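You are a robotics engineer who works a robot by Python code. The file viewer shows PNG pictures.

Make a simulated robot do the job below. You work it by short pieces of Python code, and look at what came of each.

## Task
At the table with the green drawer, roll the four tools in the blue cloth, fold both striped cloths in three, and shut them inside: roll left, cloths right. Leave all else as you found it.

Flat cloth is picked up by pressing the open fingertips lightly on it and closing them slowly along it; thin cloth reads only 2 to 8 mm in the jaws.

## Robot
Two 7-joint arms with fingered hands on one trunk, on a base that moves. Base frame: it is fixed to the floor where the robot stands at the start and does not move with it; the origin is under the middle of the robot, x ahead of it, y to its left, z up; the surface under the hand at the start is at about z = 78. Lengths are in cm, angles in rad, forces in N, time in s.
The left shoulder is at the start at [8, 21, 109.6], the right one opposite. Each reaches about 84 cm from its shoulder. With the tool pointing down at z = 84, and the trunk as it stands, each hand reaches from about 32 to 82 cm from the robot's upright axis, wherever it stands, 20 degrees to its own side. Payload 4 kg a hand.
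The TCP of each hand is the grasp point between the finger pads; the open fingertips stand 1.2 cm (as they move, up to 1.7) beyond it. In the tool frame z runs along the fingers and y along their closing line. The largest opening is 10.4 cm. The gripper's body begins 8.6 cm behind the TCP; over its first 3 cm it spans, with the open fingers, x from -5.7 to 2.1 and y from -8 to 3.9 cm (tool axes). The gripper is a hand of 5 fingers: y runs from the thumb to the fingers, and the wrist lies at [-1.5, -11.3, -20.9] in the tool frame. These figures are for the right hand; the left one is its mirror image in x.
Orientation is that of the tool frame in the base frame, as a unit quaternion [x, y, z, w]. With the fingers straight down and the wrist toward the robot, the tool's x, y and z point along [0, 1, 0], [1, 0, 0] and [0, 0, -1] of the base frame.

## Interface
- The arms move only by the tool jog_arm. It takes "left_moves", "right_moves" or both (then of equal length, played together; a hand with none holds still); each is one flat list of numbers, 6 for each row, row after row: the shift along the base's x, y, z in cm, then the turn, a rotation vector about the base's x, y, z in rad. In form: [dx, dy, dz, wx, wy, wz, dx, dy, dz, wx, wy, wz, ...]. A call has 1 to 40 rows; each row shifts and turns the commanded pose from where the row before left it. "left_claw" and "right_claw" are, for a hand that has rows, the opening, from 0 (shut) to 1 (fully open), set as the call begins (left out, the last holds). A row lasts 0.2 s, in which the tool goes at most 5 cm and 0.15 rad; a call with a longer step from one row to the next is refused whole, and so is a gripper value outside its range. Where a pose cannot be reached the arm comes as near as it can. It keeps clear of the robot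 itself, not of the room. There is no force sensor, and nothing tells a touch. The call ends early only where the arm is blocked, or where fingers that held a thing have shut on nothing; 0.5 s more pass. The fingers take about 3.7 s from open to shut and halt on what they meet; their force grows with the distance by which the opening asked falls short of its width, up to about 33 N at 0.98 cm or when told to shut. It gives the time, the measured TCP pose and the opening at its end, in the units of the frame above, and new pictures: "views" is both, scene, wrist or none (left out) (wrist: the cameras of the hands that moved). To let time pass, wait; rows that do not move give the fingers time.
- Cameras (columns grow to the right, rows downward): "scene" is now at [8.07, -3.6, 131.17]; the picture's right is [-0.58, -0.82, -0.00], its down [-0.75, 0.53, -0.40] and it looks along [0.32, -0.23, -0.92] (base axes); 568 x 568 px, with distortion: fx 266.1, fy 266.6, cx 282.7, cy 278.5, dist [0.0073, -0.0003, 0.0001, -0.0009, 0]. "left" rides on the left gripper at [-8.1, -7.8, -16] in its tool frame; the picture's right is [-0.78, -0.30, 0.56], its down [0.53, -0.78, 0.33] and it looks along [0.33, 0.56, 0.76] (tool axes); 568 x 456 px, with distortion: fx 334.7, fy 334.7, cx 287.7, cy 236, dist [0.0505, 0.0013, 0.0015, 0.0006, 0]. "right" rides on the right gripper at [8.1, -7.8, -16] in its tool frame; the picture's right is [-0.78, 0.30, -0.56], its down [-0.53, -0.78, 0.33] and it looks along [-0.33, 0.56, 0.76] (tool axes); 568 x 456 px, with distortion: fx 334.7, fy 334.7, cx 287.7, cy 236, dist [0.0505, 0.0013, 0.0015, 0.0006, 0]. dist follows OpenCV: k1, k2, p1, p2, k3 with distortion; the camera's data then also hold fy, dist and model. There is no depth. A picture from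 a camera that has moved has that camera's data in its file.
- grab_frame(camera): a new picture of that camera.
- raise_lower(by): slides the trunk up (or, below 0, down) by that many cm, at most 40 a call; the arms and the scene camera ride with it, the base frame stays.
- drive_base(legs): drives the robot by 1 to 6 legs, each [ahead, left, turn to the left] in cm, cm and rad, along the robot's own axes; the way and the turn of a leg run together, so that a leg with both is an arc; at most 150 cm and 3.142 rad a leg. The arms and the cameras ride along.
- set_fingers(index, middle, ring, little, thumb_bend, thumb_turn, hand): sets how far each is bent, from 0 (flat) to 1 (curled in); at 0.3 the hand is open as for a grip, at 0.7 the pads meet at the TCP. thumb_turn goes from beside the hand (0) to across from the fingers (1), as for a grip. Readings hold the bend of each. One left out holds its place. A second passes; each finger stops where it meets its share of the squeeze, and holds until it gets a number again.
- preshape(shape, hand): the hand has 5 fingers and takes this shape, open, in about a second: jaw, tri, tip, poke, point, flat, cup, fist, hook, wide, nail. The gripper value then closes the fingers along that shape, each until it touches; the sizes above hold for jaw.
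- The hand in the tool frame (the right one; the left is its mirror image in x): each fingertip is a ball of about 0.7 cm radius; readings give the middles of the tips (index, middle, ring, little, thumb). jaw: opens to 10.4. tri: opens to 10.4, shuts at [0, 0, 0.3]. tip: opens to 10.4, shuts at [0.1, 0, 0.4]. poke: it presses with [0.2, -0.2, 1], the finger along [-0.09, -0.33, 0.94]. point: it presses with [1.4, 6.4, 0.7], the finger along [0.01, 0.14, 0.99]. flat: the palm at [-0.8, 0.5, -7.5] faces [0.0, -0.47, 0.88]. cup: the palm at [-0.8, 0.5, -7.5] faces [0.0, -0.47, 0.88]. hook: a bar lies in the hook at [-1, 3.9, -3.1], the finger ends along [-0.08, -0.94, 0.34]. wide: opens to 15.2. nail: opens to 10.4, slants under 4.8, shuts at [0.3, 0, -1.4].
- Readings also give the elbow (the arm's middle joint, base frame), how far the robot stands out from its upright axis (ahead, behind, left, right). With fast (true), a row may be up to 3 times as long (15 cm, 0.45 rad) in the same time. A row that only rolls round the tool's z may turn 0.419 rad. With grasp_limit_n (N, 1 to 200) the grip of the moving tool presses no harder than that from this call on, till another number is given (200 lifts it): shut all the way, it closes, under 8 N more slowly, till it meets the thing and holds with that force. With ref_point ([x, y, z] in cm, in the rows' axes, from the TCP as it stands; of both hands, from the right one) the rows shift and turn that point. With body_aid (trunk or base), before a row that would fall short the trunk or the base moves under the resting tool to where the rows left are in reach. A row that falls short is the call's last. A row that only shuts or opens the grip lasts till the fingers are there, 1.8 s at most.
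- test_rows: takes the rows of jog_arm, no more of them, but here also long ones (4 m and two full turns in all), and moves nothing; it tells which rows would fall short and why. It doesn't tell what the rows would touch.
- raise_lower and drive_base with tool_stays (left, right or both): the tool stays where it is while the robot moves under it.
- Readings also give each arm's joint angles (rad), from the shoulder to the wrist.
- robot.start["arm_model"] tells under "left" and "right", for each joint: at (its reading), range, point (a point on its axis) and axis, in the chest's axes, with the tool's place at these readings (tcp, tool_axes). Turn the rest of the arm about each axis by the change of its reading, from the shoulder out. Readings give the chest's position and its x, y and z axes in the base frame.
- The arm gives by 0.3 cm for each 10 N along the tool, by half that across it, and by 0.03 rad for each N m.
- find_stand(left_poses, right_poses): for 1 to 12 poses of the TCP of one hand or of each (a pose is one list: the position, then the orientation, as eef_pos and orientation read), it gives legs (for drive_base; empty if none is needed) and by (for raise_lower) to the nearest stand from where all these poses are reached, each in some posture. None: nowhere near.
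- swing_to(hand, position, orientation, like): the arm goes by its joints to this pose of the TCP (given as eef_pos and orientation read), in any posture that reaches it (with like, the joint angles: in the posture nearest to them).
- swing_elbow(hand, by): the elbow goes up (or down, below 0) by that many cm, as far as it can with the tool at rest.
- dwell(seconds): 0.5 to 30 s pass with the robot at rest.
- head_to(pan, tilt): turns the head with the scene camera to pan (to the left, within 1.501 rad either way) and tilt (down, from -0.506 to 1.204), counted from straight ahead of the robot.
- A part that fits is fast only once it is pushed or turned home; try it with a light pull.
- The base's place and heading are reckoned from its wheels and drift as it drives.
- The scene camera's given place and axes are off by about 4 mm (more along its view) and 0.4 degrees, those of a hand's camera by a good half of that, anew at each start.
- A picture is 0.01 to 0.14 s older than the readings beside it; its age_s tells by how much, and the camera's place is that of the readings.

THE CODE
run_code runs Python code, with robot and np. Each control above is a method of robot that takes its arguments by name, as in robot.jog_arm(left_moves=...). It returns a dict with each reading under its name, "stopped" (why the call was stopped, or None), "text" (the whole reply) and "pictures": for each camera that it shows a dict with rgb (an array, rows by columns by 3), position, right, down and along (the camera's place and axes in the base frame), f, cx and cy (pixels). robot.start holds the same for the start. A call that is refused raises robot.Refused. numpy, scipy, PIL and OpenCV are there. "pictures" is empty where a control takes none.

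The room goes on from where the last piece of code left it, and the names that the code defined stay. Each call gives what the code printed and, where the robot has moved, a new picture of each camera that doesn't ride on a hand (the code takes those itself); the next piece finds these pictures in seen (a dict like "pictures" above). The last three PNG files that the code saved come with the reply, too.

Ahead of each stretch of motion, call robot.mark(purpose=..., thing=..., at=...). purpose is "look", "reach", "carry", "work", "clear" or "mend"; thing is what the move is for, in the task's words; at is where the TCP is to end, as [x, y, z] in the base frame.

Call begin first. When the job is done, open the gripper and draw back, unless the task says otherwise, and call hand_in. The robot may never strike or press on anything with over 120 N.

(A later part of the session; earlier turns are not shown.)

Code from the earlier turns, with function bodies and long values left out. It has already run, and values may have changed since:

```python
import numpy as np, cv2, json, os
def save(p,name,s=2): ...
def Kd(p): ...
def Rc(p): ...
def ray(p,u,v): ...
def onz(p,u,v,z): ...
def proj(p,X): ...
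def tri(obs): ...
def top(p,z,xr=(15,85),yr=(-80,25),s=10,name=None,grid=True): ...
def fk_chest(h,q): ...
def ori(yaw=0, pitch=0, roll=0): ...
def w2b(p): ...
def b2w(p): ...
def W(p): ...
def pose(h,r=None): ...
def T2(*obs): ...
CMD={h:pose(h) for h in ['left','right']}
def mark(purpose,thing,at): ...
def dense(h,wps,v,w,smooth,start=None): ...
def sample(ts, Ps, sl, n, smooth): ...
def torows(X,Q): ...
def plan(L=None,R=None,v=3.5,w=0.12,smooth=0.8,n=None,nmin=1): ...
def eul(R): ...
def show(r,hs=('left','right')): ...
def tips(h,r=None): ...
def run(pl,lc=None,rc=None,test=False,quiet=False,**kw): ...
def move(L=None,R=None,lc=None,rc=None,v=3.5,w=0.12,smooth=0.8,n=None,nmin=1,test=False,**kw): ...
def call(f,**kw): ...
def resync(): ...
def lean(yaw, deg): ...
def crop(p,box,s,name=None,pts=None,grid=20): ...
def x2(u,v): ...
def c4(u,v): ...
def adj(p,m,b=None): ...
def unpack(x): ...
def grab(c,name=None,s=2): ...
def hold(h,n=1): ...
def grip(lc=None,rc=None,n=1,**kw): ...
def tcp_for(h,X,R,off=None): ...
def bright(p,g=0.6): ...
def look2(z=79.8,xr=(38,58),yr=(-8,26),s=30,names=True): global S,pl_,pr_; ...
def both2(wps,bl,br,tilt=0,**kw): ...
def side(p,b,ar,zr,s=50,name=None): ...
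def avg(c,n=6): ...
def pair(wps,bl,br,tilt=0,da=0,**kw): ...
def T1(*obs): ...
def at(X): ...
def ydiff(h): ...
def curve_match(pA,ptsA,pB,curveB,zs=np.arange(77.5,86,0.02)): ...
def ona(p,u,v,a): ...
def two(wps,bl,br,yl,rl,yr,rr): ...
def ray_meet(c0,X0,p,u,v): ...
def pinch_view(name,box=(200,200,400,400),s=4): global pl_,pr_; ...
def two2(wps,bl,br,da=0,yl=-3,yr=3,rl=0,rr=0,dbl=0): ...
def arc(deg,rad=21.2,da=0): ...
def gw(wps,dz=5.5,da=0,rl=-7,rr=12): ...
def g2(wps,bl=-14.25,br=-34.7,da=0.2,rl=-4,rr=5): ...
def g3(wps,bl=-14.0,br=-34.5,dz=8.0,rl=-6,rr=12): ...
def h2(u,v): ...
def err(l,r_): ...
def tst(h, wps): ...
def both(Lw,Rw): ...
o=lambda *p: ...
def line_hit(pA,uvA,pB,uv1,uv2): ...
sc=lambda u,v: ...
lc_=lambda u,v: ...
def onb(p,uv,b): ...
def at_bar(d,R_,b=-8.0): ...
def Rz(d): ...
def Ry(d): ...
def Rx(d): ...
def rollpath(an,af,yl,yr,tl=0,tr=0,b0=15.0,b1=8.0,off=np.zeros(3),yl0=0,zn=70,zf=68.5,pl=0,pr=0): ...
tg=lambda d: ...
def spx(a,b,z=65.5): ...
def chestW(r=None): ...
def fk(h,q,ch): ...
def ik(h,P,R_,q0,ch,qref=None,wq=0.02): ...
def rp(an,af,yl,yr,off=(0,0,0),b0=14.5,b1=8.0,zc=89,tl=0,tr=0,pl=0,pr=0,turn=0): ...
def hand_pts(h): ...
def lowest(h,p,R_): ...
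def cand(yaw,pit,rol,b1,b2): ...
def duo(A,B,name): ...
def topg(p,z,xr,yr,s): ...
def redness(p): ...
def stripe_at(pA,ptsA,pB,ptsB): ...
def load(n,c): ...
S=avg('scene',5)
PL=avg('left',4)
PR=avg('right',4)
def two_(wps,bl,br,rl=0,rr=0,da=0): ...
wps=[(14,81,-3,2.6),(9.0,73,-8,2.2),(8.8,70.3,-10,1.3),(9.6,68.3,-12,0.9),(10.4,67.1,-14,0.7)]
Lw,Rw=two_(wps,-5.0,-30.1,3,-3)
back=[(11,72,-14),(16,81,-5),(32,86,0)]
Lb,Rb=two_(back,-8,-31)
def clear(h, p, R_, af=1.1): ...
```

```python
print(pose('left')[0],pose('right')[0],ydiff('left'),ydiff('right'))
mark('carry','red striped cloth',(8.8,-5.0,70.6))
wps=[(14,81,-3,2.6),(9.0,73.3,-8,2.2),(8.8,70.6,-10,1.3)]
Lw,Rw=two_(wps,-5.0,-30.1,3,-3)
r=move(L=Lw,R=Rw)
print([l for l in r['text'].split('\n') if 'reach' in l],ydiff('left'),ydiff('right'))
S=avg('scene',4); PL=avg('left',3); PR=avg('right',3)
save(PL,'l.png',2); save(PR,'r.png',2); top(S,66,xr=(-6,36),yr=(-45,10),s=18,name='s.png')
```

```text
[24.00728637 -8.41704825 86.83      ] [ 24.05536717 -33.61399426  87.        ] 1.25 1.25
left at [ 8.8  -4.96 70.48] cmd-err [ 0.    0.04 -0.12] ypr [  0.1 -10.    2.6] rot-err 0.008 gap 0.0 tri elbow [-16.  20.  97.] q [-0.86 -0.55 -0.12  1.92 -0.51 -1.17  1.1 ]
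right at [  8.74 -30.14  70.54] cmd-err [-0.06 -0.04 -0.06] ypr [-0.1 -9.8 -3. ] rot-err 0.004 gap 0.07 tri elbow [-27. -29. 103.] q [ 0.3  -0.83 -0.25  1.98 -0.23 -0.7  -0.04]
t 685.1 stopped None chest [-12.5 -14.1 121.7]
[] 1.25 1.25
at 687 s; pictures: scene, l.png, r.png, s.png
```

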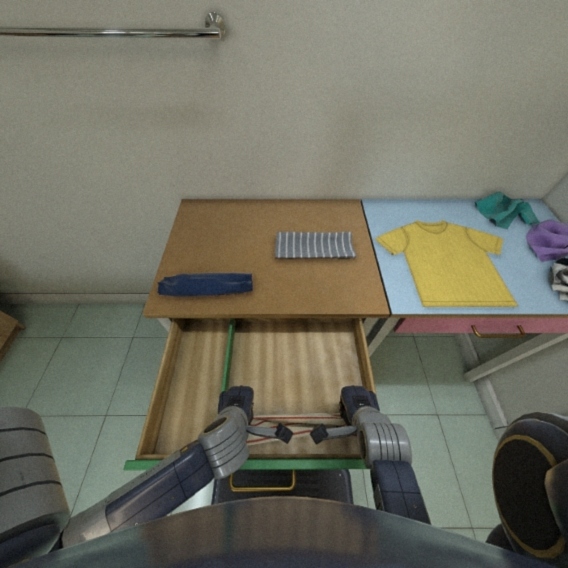

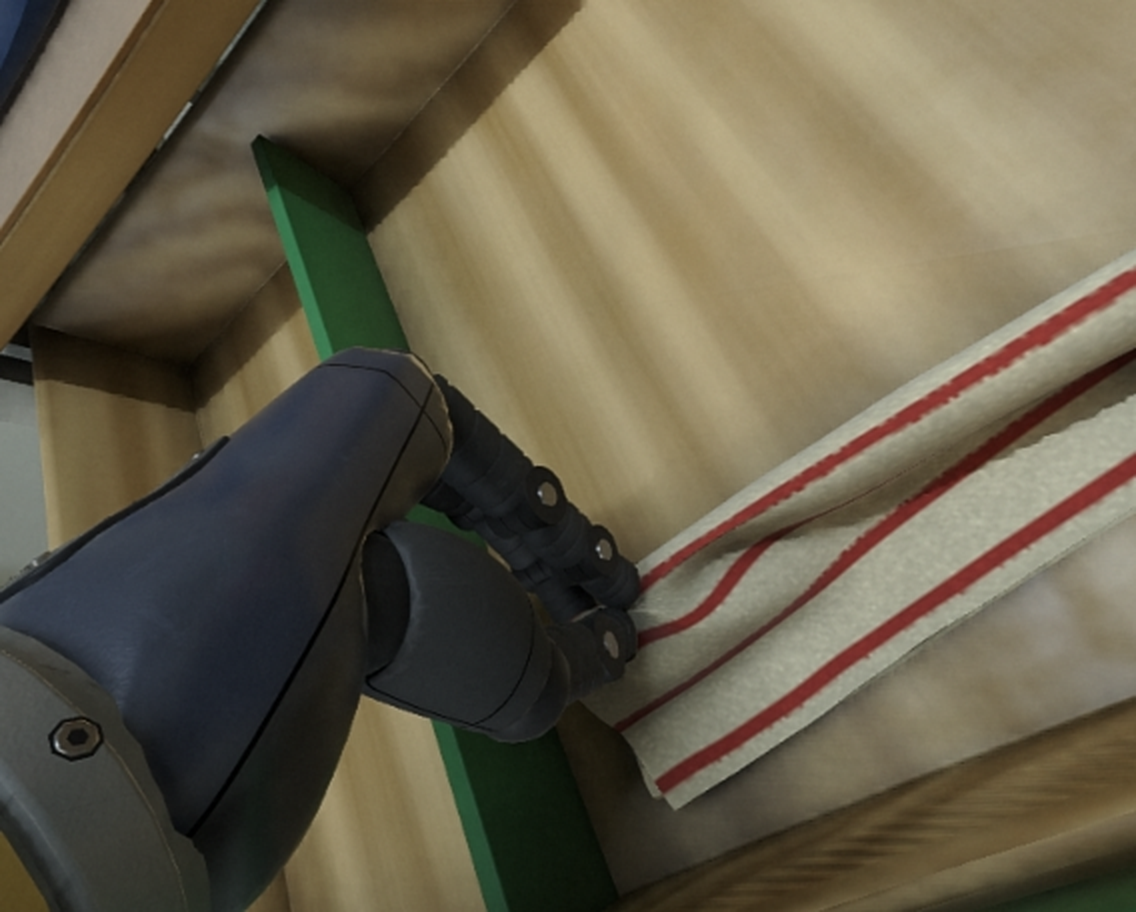

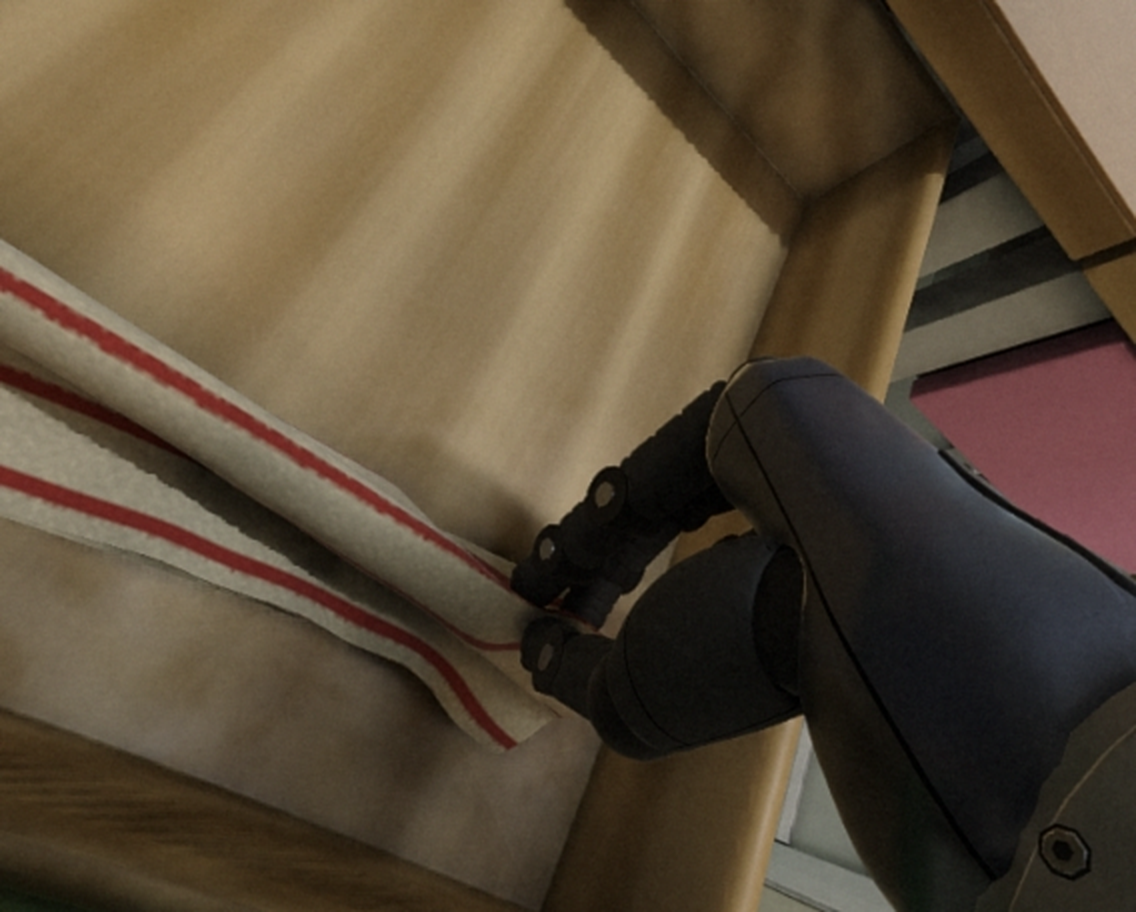

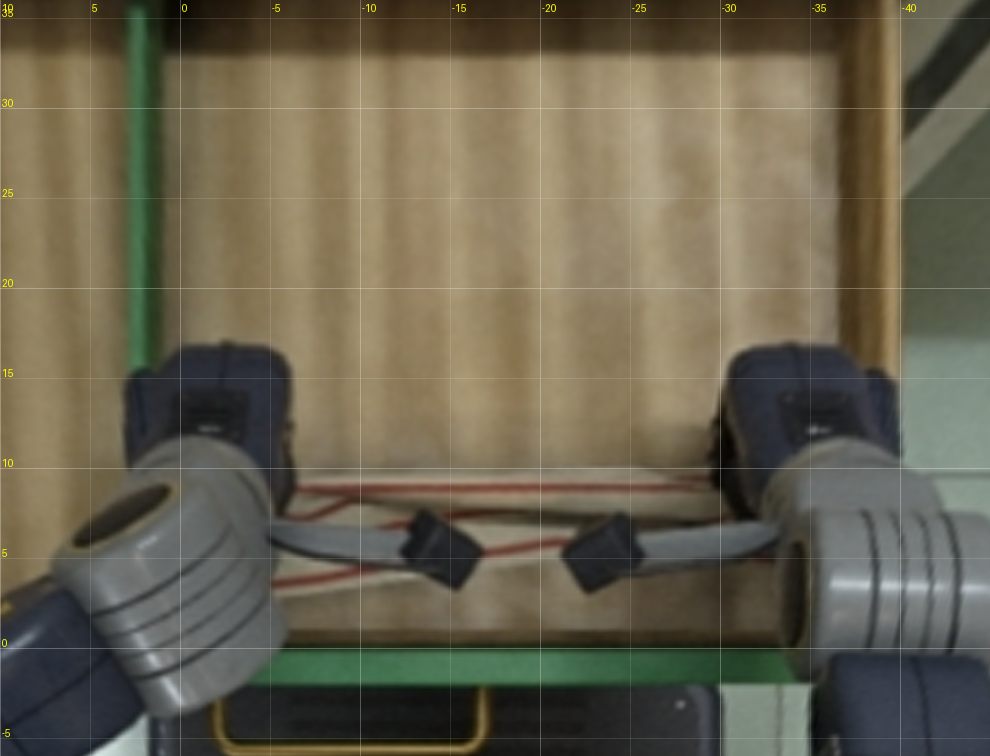

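```python
mark('carry','red striped cloth',(13.3,-5.0,67.2))
wps=[(11.2,70.3,-12,0.9),(12.7,68.8,-14,0.8),(13.3,67.2,-15,0.7)]
Lw,Rw=two_(wps,-5.0,-30.1,3,-3,da=0.2)
r=move(L=Lw,R=Rw)
print([l for l in r['text'].split('\n') if 'reach' in l],ydiff('left'),ydiff('right'))
S=avg('scene',4); PL=avg('left',3); PR=avg('right',3)
save(PL,'l.png',2); save(PR,'r.png',2); top(S,66,xr=(-6,36),yr=(-45,10),s=18,name='s.png')
```

```text
left at [13.29 -4.96 67.1 ] cmd-err [-0.01  0.04 -0.1 ] ypr [ -0.1 -14.8   2.8] rot-err 0.006 gap 0.0 tri elbow [-13.  16.  95.] q [-0.82 -0.39  0.04  1.74 -0.32 -1.13  0.88]
right at [ 13.52 -30.19  67.24] cmd-err [ 0.02 -0.09  0.04] ypr [  0.3 -14.8  -3.2] rot-err 0.007 gap 0.07 tri elbow [-21. -29.  97.] q [ 0.37 -0.57 -0.34  1.81 -0.24 -0.88 -0.02]
t 689.1 stopped None chest [-12.5 -14.1 121.7]
[] 1.25 1.33
at 690 s; pictures: scene, l.png, r.png, s.png
```

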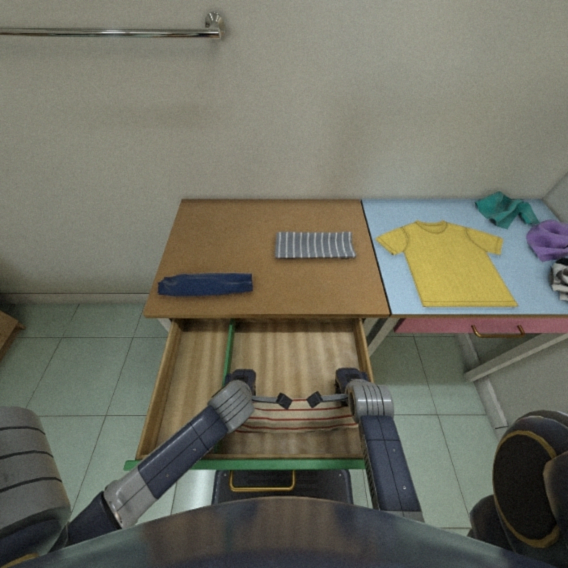

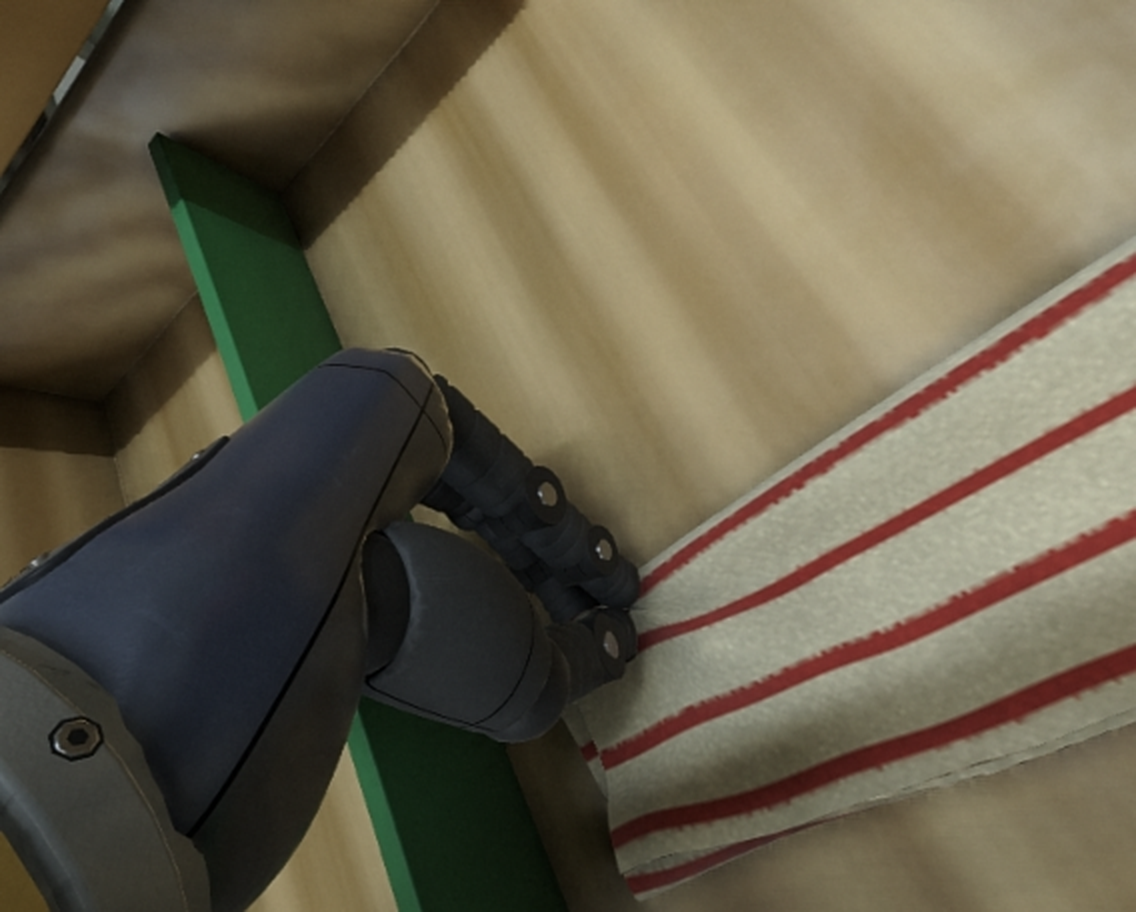

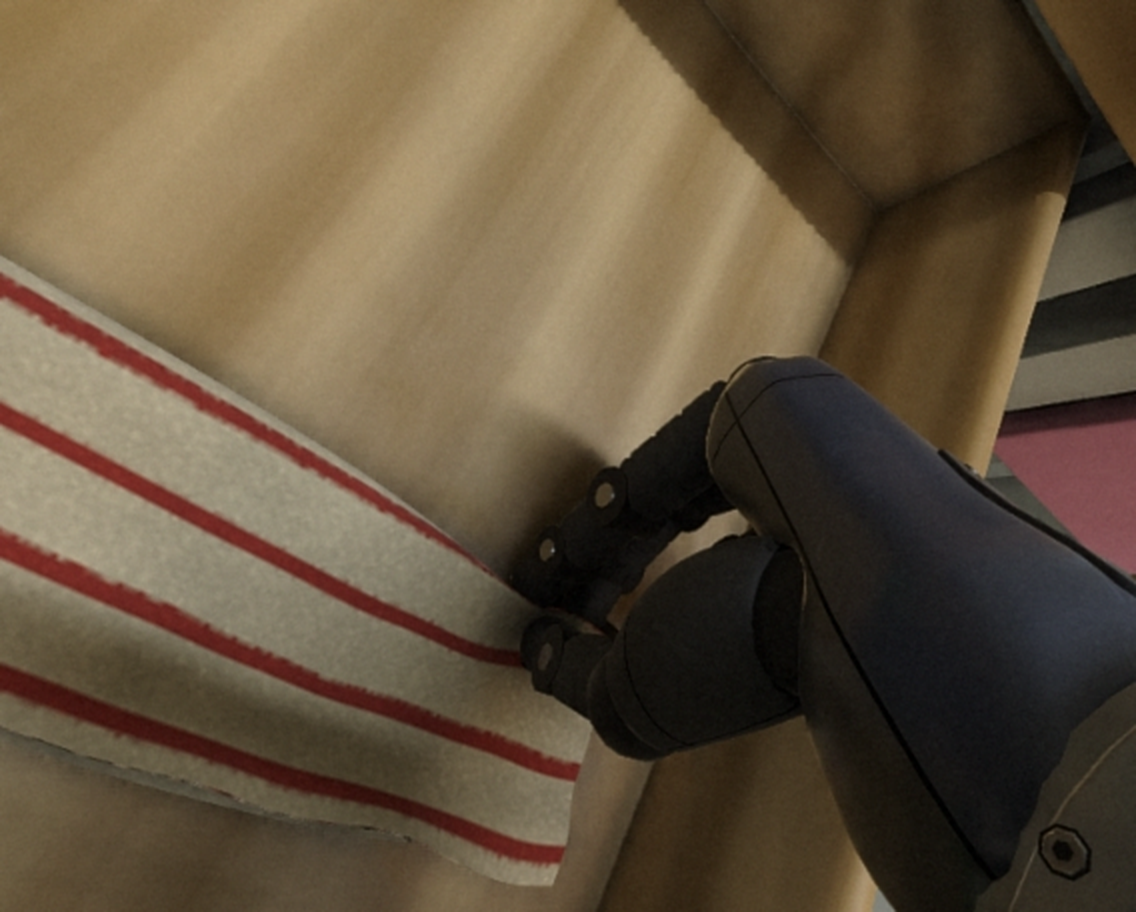

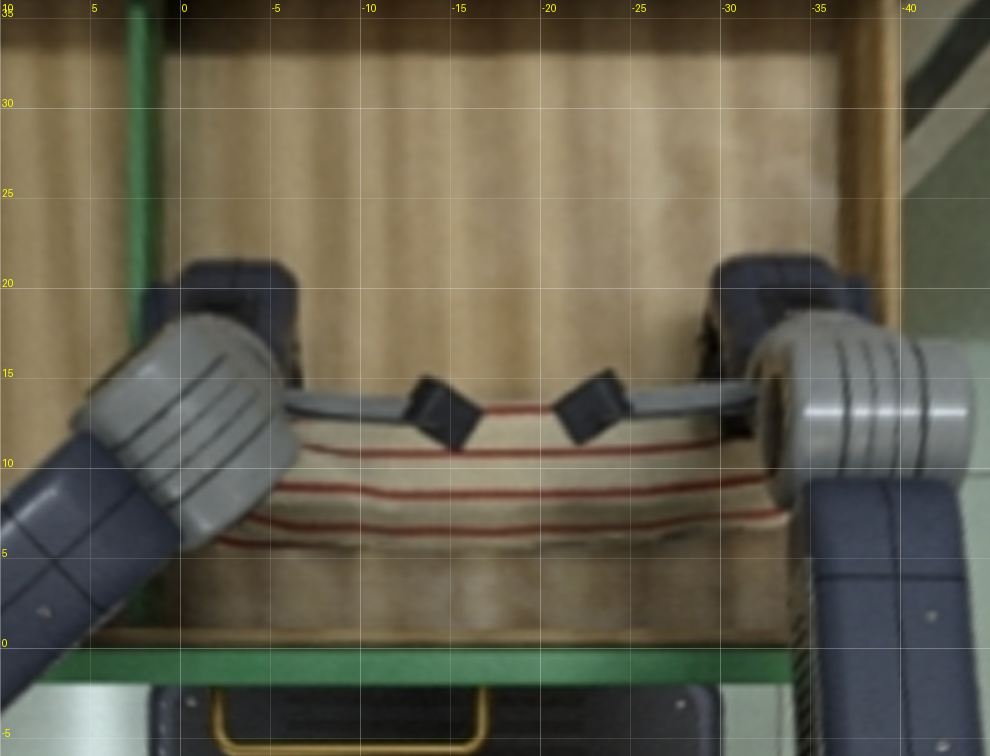

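```python
mark('clear','red striped cloth',(15.5,-5.5,73))
Lw,Rw=two_([(14.3,67.8,-15)],-5.0,-30.1,3,-3,da=0.2)
r=move(L=Lw,R=Rw,lc=2.4,rc=2.4,n=4)
Lw=[((15.0,-5.2,70.5),ori(0,-13,2),1.3),((16.5,-6,76),ori(0,-8,0),2.5)]
Rw=[((15.2,-30.0,70.5),ori(0,-13,-2),1.3),((16.7,-30,76),ori(0,-8,0),2.5)]
r=move(L=Lw,R=Rw,lc=3.3,rc=3.3)
S=avg('scene',4); PL=avg('left',4); PR=avg('right',4)
save(PL,'l.png',2); save(PR,'r.png',2); top(S,66.3,xr=(-6,36),yr=(-45,10),s=18,name='s.png')
Lg=[((22,-8,83),ori(0,-3,-1)),((36,-11,88),ori(0,0,-3)),((61.7,-14.2,91),ori(0,0,-4))]
Rg=[((22,-31,83),ori(0,-3,1)),((36,-33,88),ori(0,0,3)),((61.7,-35.1,91),ori(0,0,5))]
move(L=Lg,R=Rg,v=3.8,test=True)
```

```text
left at [14.38 -4.94 67.65] cmd-err [ 0.08  0.06 -0.15] ypr [ -0.1 -14.8   2.8] rot-err 0.006 gap 2.48 tri elbow [-13.  16.  94.] q [-0.81 -0.36  0.06  1.75 -0.3  -1.15  0.84]
right at [ 14.53 -30.19  67.78] cmd-err [ 0.03 -0.09 -0.02] ypr [  0.3 -14.8  -3.2] rot-err 0.007 gap 2.43 tri elbow [-21. -29.  97.] q [ 0.38 -0.54 -0.36  1.81 -0.24 -0.92 -0.01]
t 690.8 stopped None chest [-12.5 -14.1 121.7]
left at [16.52 -5.97 75.85] cmd-err [ 0.02  0.03 -0.15] ypr [ 0.1 -7.9 -0.1] rot-err 0.003 gap 3.15 tri elbow [-14.  16.  95.] q [-0.8  -0.38  0.05  2.   -0.34 -1.26  0.81]
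right at [ 16.7  -30.09  75.94] cmd-err [ 0.   -0.09 -0.06] ypr [-0.1 -7.9 -0.3] rot-err 0.006 gap 3.29 tri elbow [-22. -30.  98.] q [ 0.34 -0.58 -0.34  2.08 -0.16 -1.02 -0.06]
t 692.7 stopped None chest [-12.5 -14.1 121.7]
15 rows: every row is in reach
left fingertips at the last pose, as now bent (base frame): [[55.1, -35.9, 90.5], [55.7, -34.2, 90.4], [53.5, -31.3, 96.2], [53.8, -30.1, 96.8], [50.9, -33.5, 90.6]]
right fingertips at the last pose, as now bent (base frame): [[48.5, -54.0, 90.6], [48.0, -55.6, 90.5], [44.4, -56.6, 96.2], [43.9, -57.6, 96.8], [43.7, -53.1, 90.7]]
at 693 s; pictures: scene, l.png, r.png, s.png
```

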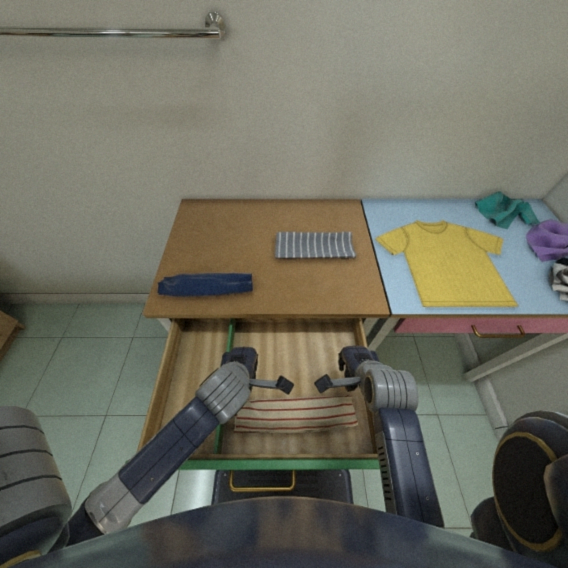

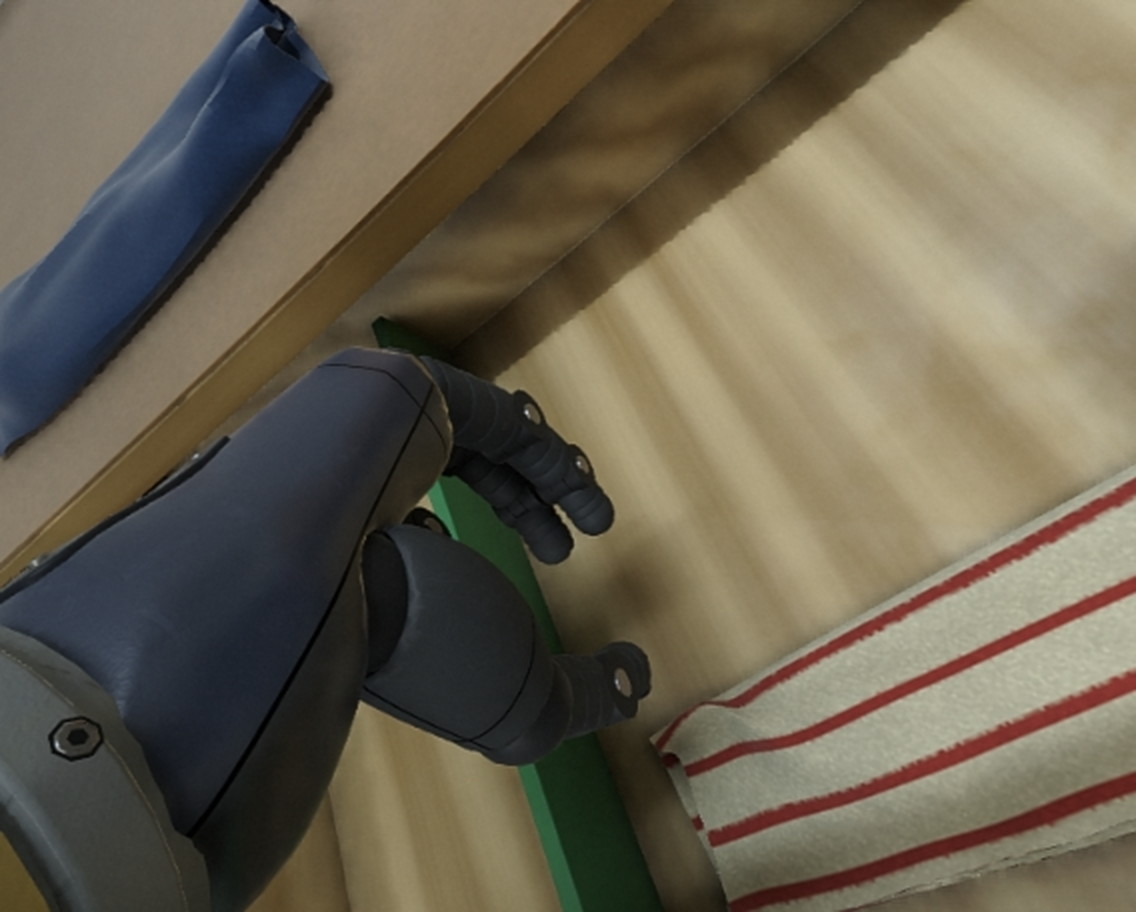

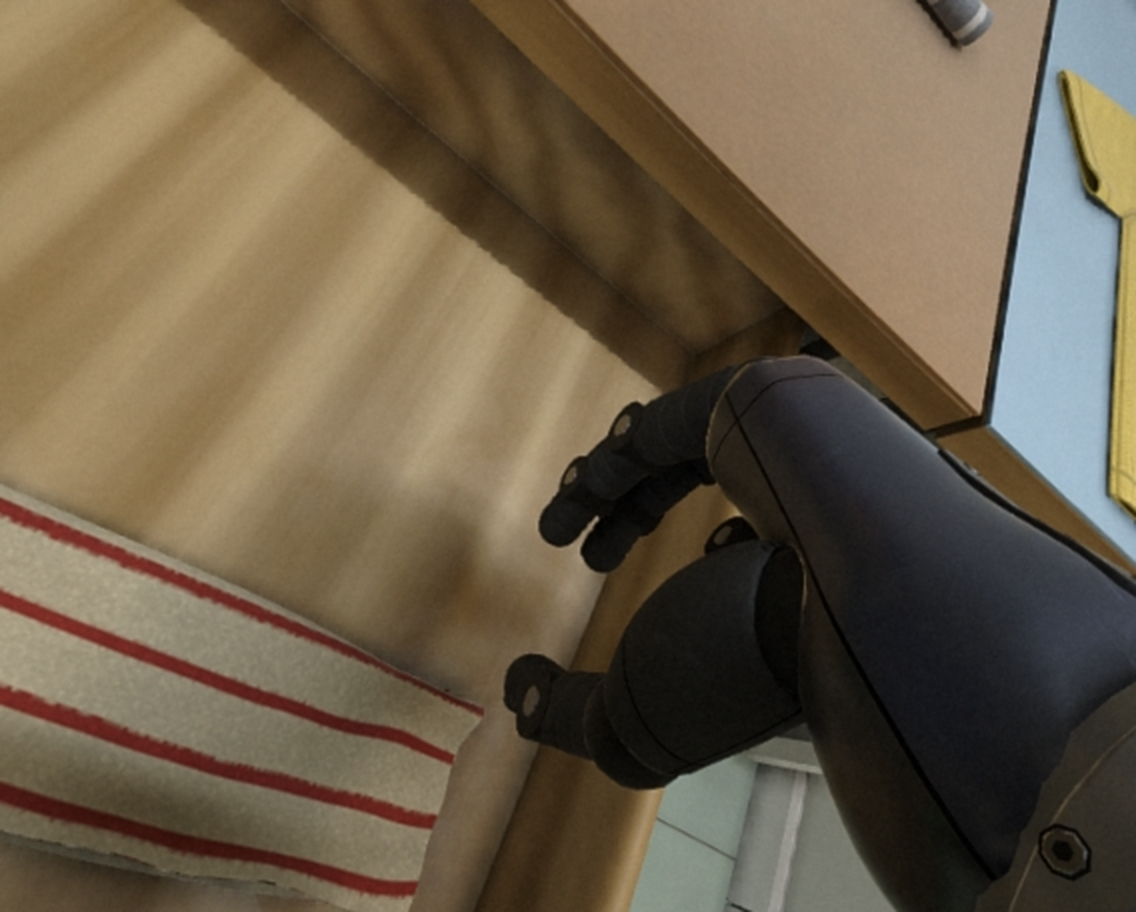

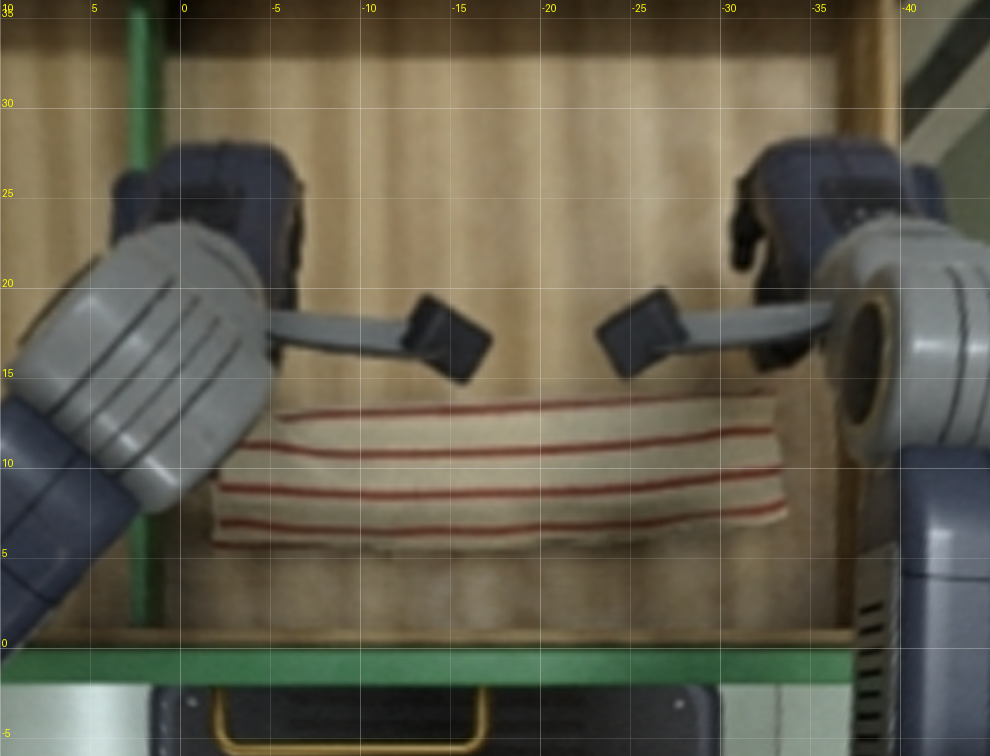

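```python
mark('reach','grey striped cloth',(61.7,-14.2,84))
r=move(L=Lg,R=Rg,v=3.8)
print([l for l in r['text'].split('\n') if 'reach' in l])
if not r['stopped']:
    r=call('raise_lower',by=-7); 
    for h in CMD: CMD[h]=(CMD[h][0]-[0,0,7],CMD[h][1])
    for h in CMD: print(h,pose(h)[0].round(2),CMD[h][0].round(2))
    CH=chestW(); print(CH[0])
    S=avg('scene',4); PL=avg('left',4); PR=avg('right',4)
    duo(topg(PL,79.0,(50,67),(-25,-9),36),topg(PR,79.0,(50,67),(-40,-24),36),'t.png')
    save(PL,'l.png',2); save(PR,'r.png',2)
```

```text
left at [ 61.61 -14.14  90.91] cmd-err [-0.09  0.06 -0.09] ypr [ 0.1  0.1 -4.1] rot-err 0.003 gap 3.15 tri elbow [ 21.  -3. 109.] q [-0.36  1.2   0.23  0.4  -0.35 -0.96  0.34]
right at [ 61.66 -35.19  90.98] cmd-err [-0.04 -0.09 -0.02] ypr [-0.1 -0.1  5.2] rot-err 0.005 gap 3.29 tri elbow [ 20. -40. 106.] q [ 0.16  1.08 -0.33  0.66  0.35 -1.06  0.05]
t 697.0 stopped None chest [-12.1 -14.2 121.7]
[]
left [ 61.59 -14.16  83.96] [ 61.7 -14.2  84. ]
right [ 61.57 -35.17  84.1 ] [ 61.7 -35.1  84. ]
[-12.12172801 -14.20262687 114.67      ]
at 698 s; pictures: scene, t.png, l.png, r.png
```

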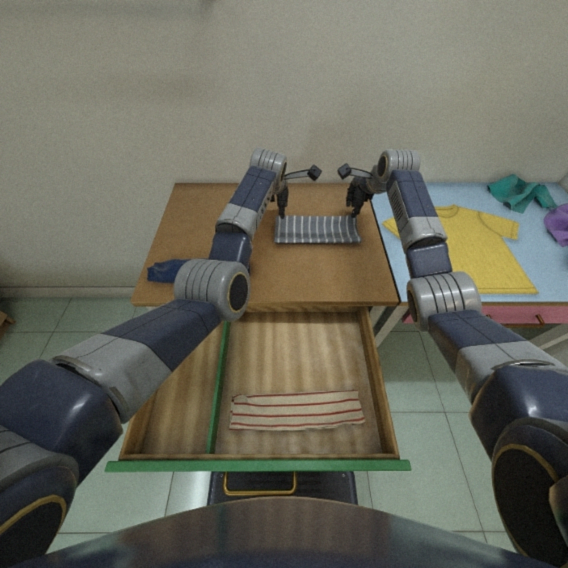

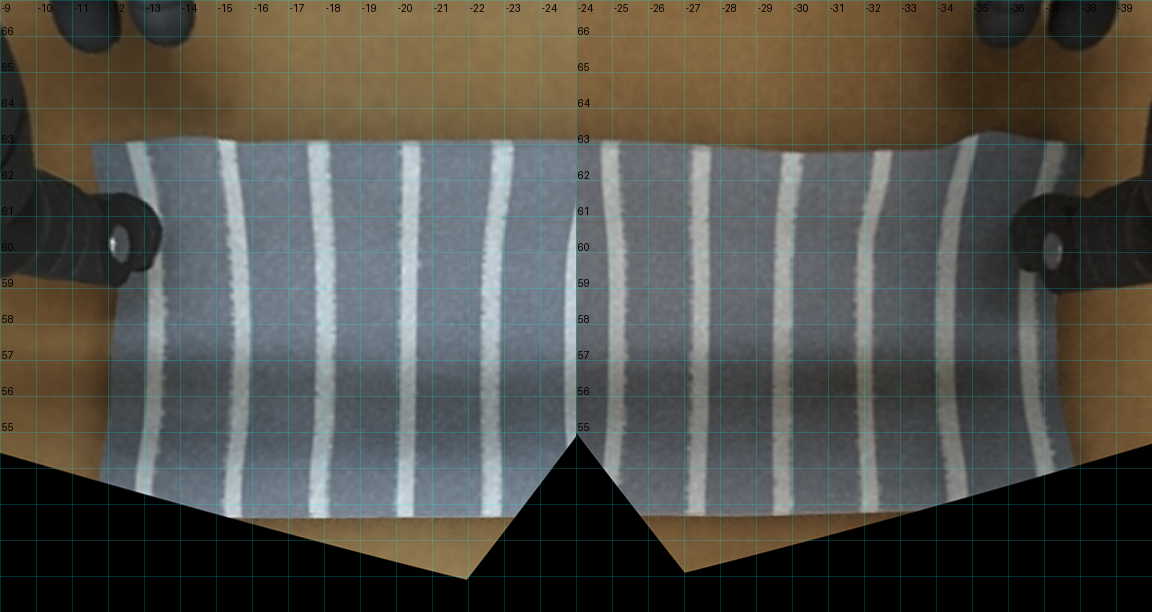

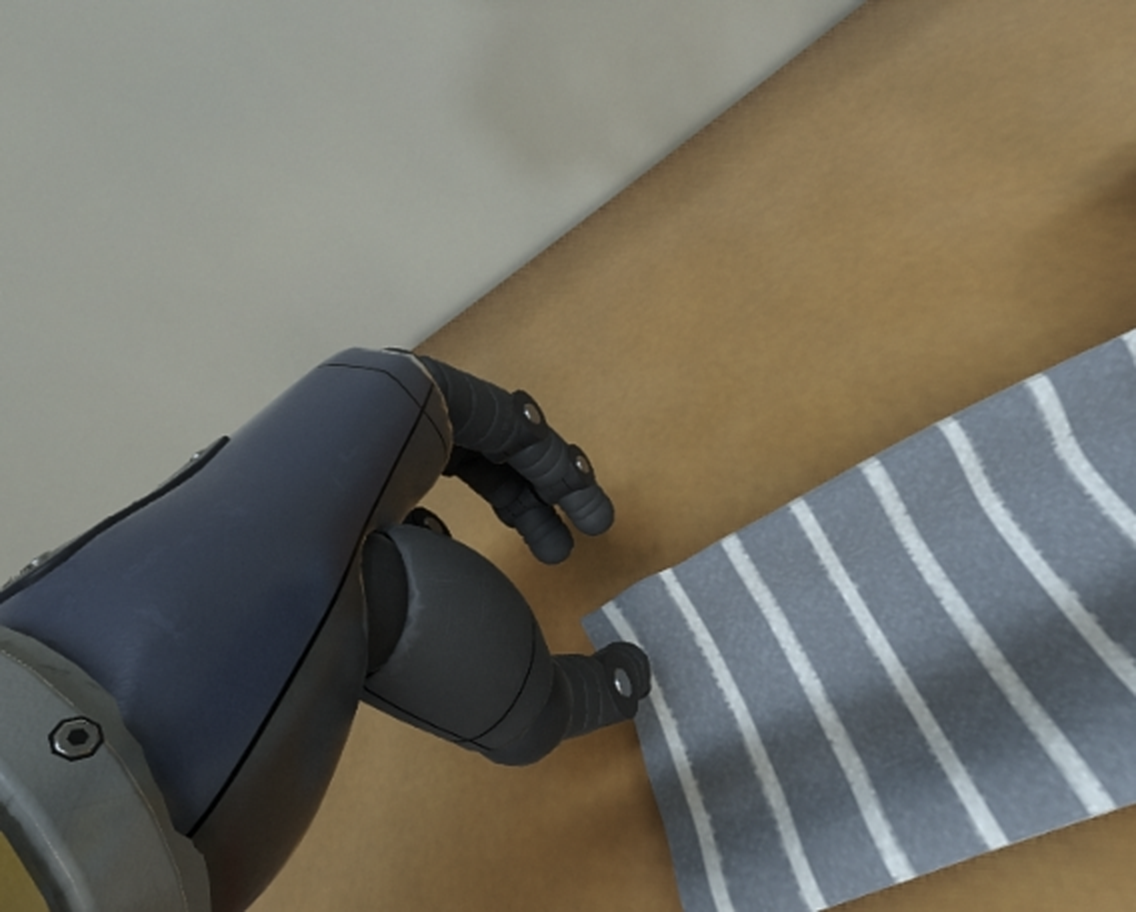

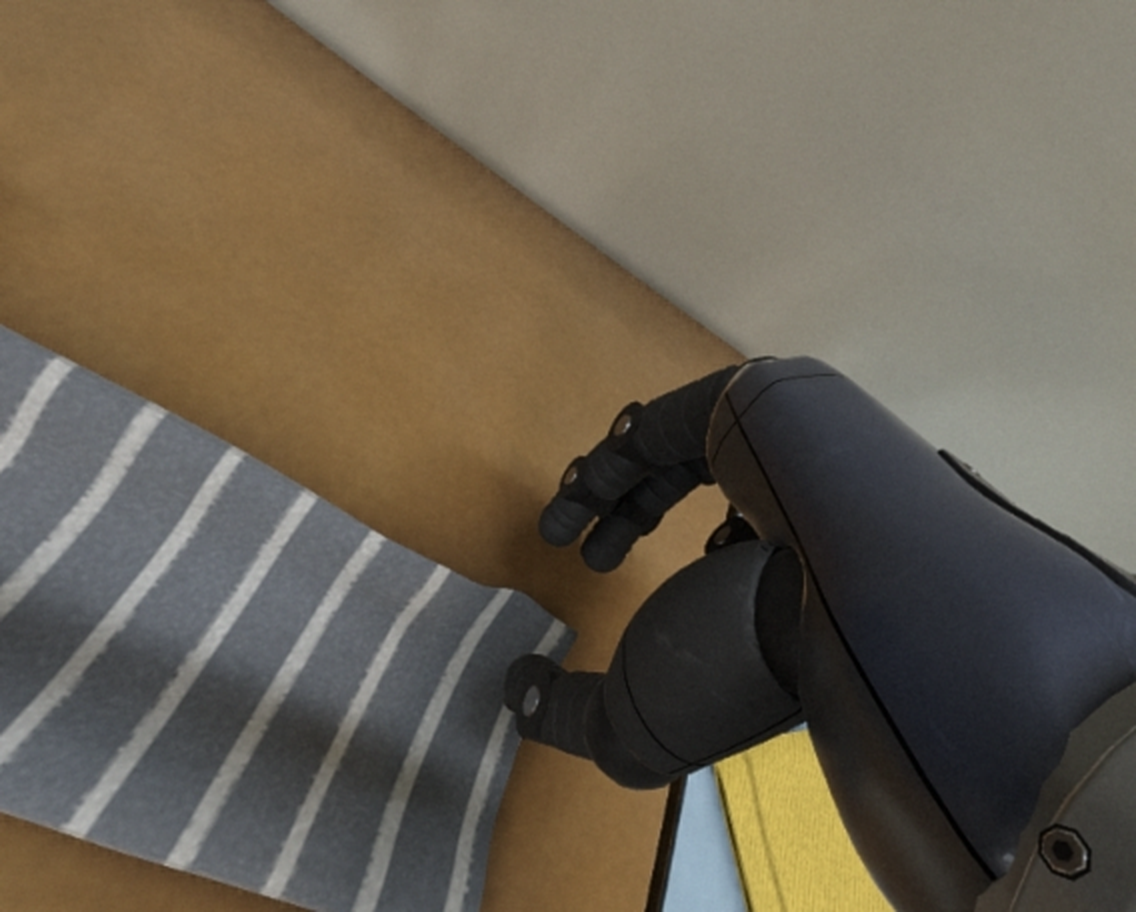

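```python
Lw=[((61.4,-14.4,81.5),ori(0,0,-5),1.5),((61.35,-14.4,78.9),ori(0,0,-5),0.9)]
Rw=[((61.4,-34.8,81.5),ori(0,0,6),1.5),((61.35,-34.8,78.9),ori(0,0,6),0.9)]
t=move(L=Lw,R=Rw,test=True)
if 'every row' in t['text']:
    mark('reach','grey striped cloth',(61.35,-14.4,78.9))
    r=move(L=Lw,R=Rw)
    print(tips('left').round(2)[[0,1,4]],tips('right').round(2)[[0,1,4]])
    A0=avg('left',3); B0=avg('right',3)
    duo(crop(A0,(230,200,390,400),3),crop(B0,(180,200,340,400),3),'a.png')
```

```text
7 rows: every row is in reach
left fingertips at the last pose, as now bent (base frame): [[54.7, -36.0, 78.4], [55.3, -34.3, 78.3], [53.2, -31.3, 84.1], [53.5, -30.0, 84.6], [50.5, -33.5, 78.4]]
right fingertips at the last pose, as now bent (base frame): [[48.3, -53.6, 78.6], [47.8, -55.2, 78.4], [44.1, -56.3, 84.1], [43.7, -57.3, 84.7], [43.5, -52.7, 78.6]]
left at [ 61.32 -14.38  79.38] cmd-err [-0.03  0.02  0.48] ypr [ 0.1  0.1 -5.1] rot-err 0.003 gap 3.24 tri elbow [ 21.  -3. 102.] q [-0.35  1.19  0.23  0.27 -0.36 -0.82  0.38]
right at [ 61.28 -34.87  79.33] cmd-err [-0.07 -0.07  0.43] ypr [-0.1  0.1  6.2] rot-err 0.005 gap 3.35 tri elbow [ 20. -40.  98.] q [ 0.16  1.03 -0.34  0.58  0.38 -0.93  0.03]
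t 700.3 stopped None chest [-12.3 -14.2 114.7]
[[ 63.74 -15.23  79.1 ]
 [ 63.62 -13.58  78.88]
 [ 58.76 -14.38  79.01]] [[ 63.61 -34.05  79.01]
 [ 63.63 -35.76  78.83]
 [ 58.84 -34.81  78.99]]
at 700 s; pictures: scene, a.png
```

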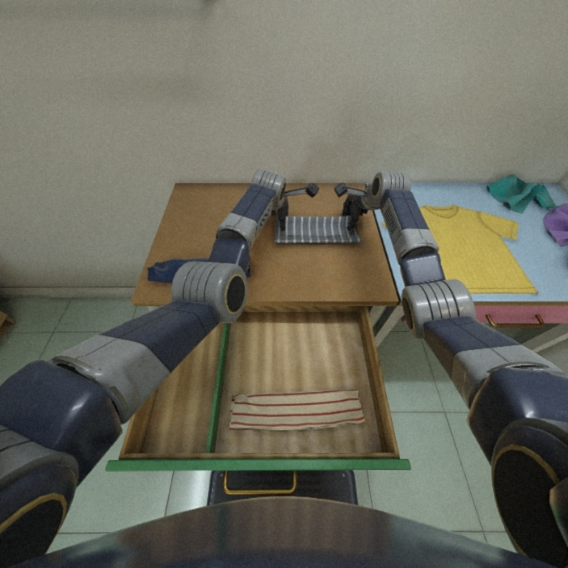

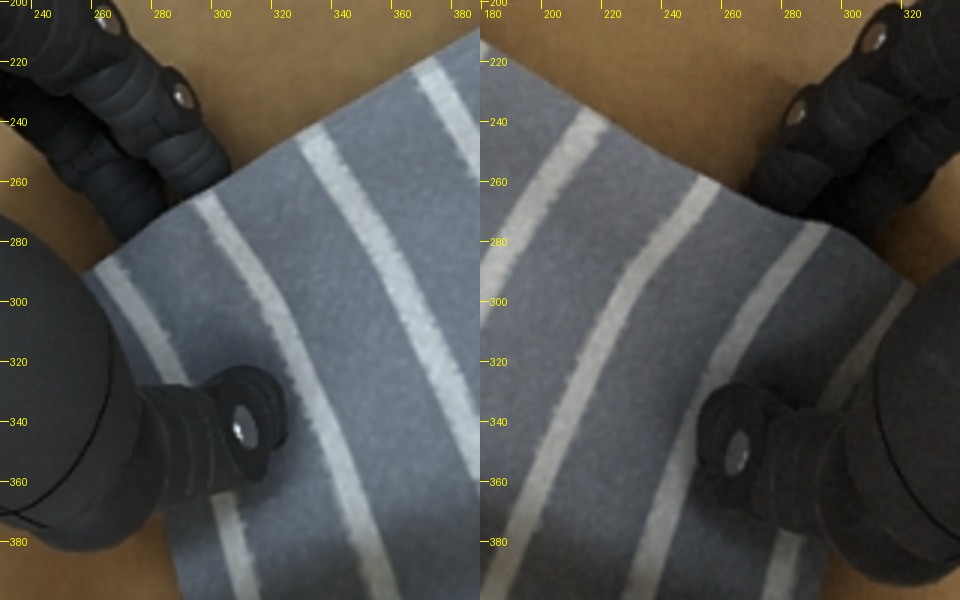

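```python
r=grip(lc=0,rc=0,n=8,grasp_limit_n=7)
print(ydiff('left'),ydiff('right'))
A0=avg('left',3); B0=avg('right',3)
duo(crop(A0,(250,200,410,400),3),crop(B0,(160,200,320,400),3),'a.png')
if min(ydiff('left'),ydiff('right'))>1.1:
    mark('carry','grey striped cloth',(58.5,-14.4,84))
    Lw,Rw=two_([(60.9,81,-2,0.8),(58.5,84.2,-4,1.2)],-14.4,-34.8,-5,6)
    r=move(L=Lw,R=Rw); print(ydiff('left'),ydiff('right'))
    S=avg('scene',4); PL=avg('left',3); PR=avg('right',3)
    save(PL,'l.png',2); save(PR,'r.png',2)
```

```text
left at [ 61.32 -14.39  79.37] cmd-err [-0.03  0.01  0.47] ypr [ 0.1  0.1 -5.2] rot-err 0.005 gap 0.08 tri elbow [ 21.  -3. 102.] q [-0.35  1.19  0.23  0.27 -0.36 -0.81  0.38]
right at [ 61.28 -34.79  79.36] cmd-err [-0.07  0.01  0.46] ypr [0.  0.2 6.2] rot-err 0.004 gap 0.0 tri elbow [ 20. -40.  98.] q [ 0.16  1.03 -0.34  0.58  0.38 -0.93  0.03]
t 703.8 stopped None chest [-12.4 -14.2 114.7]
1.49 1.44
left at [ 58.41 -14.42  84.06] cmd-err [-0.09 -0.02 -0.14] ypr [ 0.2 -4.1 -5.2] rot-err 0.006 gap 0.05 tri elbow [ 19.  -4. 100.] q [-0.4   1.13  0.26  0.59 -0.31 -1.12  0.3 ]
right at [ 58.43 -34.86  84.2 ] cmd-err [-0.07 -0.06  0.  ] ypr [-0.  -3.9  6.1] rot-err 0.003 gap 0.0 tri elbow [ 19. -41.  97.] q [ 0.2   1.02 -0.35  0.81  0.36 -1.2   0.08]
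t 706.0 stopped None chest [-12.1 -14.2 114.7]
1.45 1.39
at 706 s; pictures: scene, a.png, l.png, r.png
```

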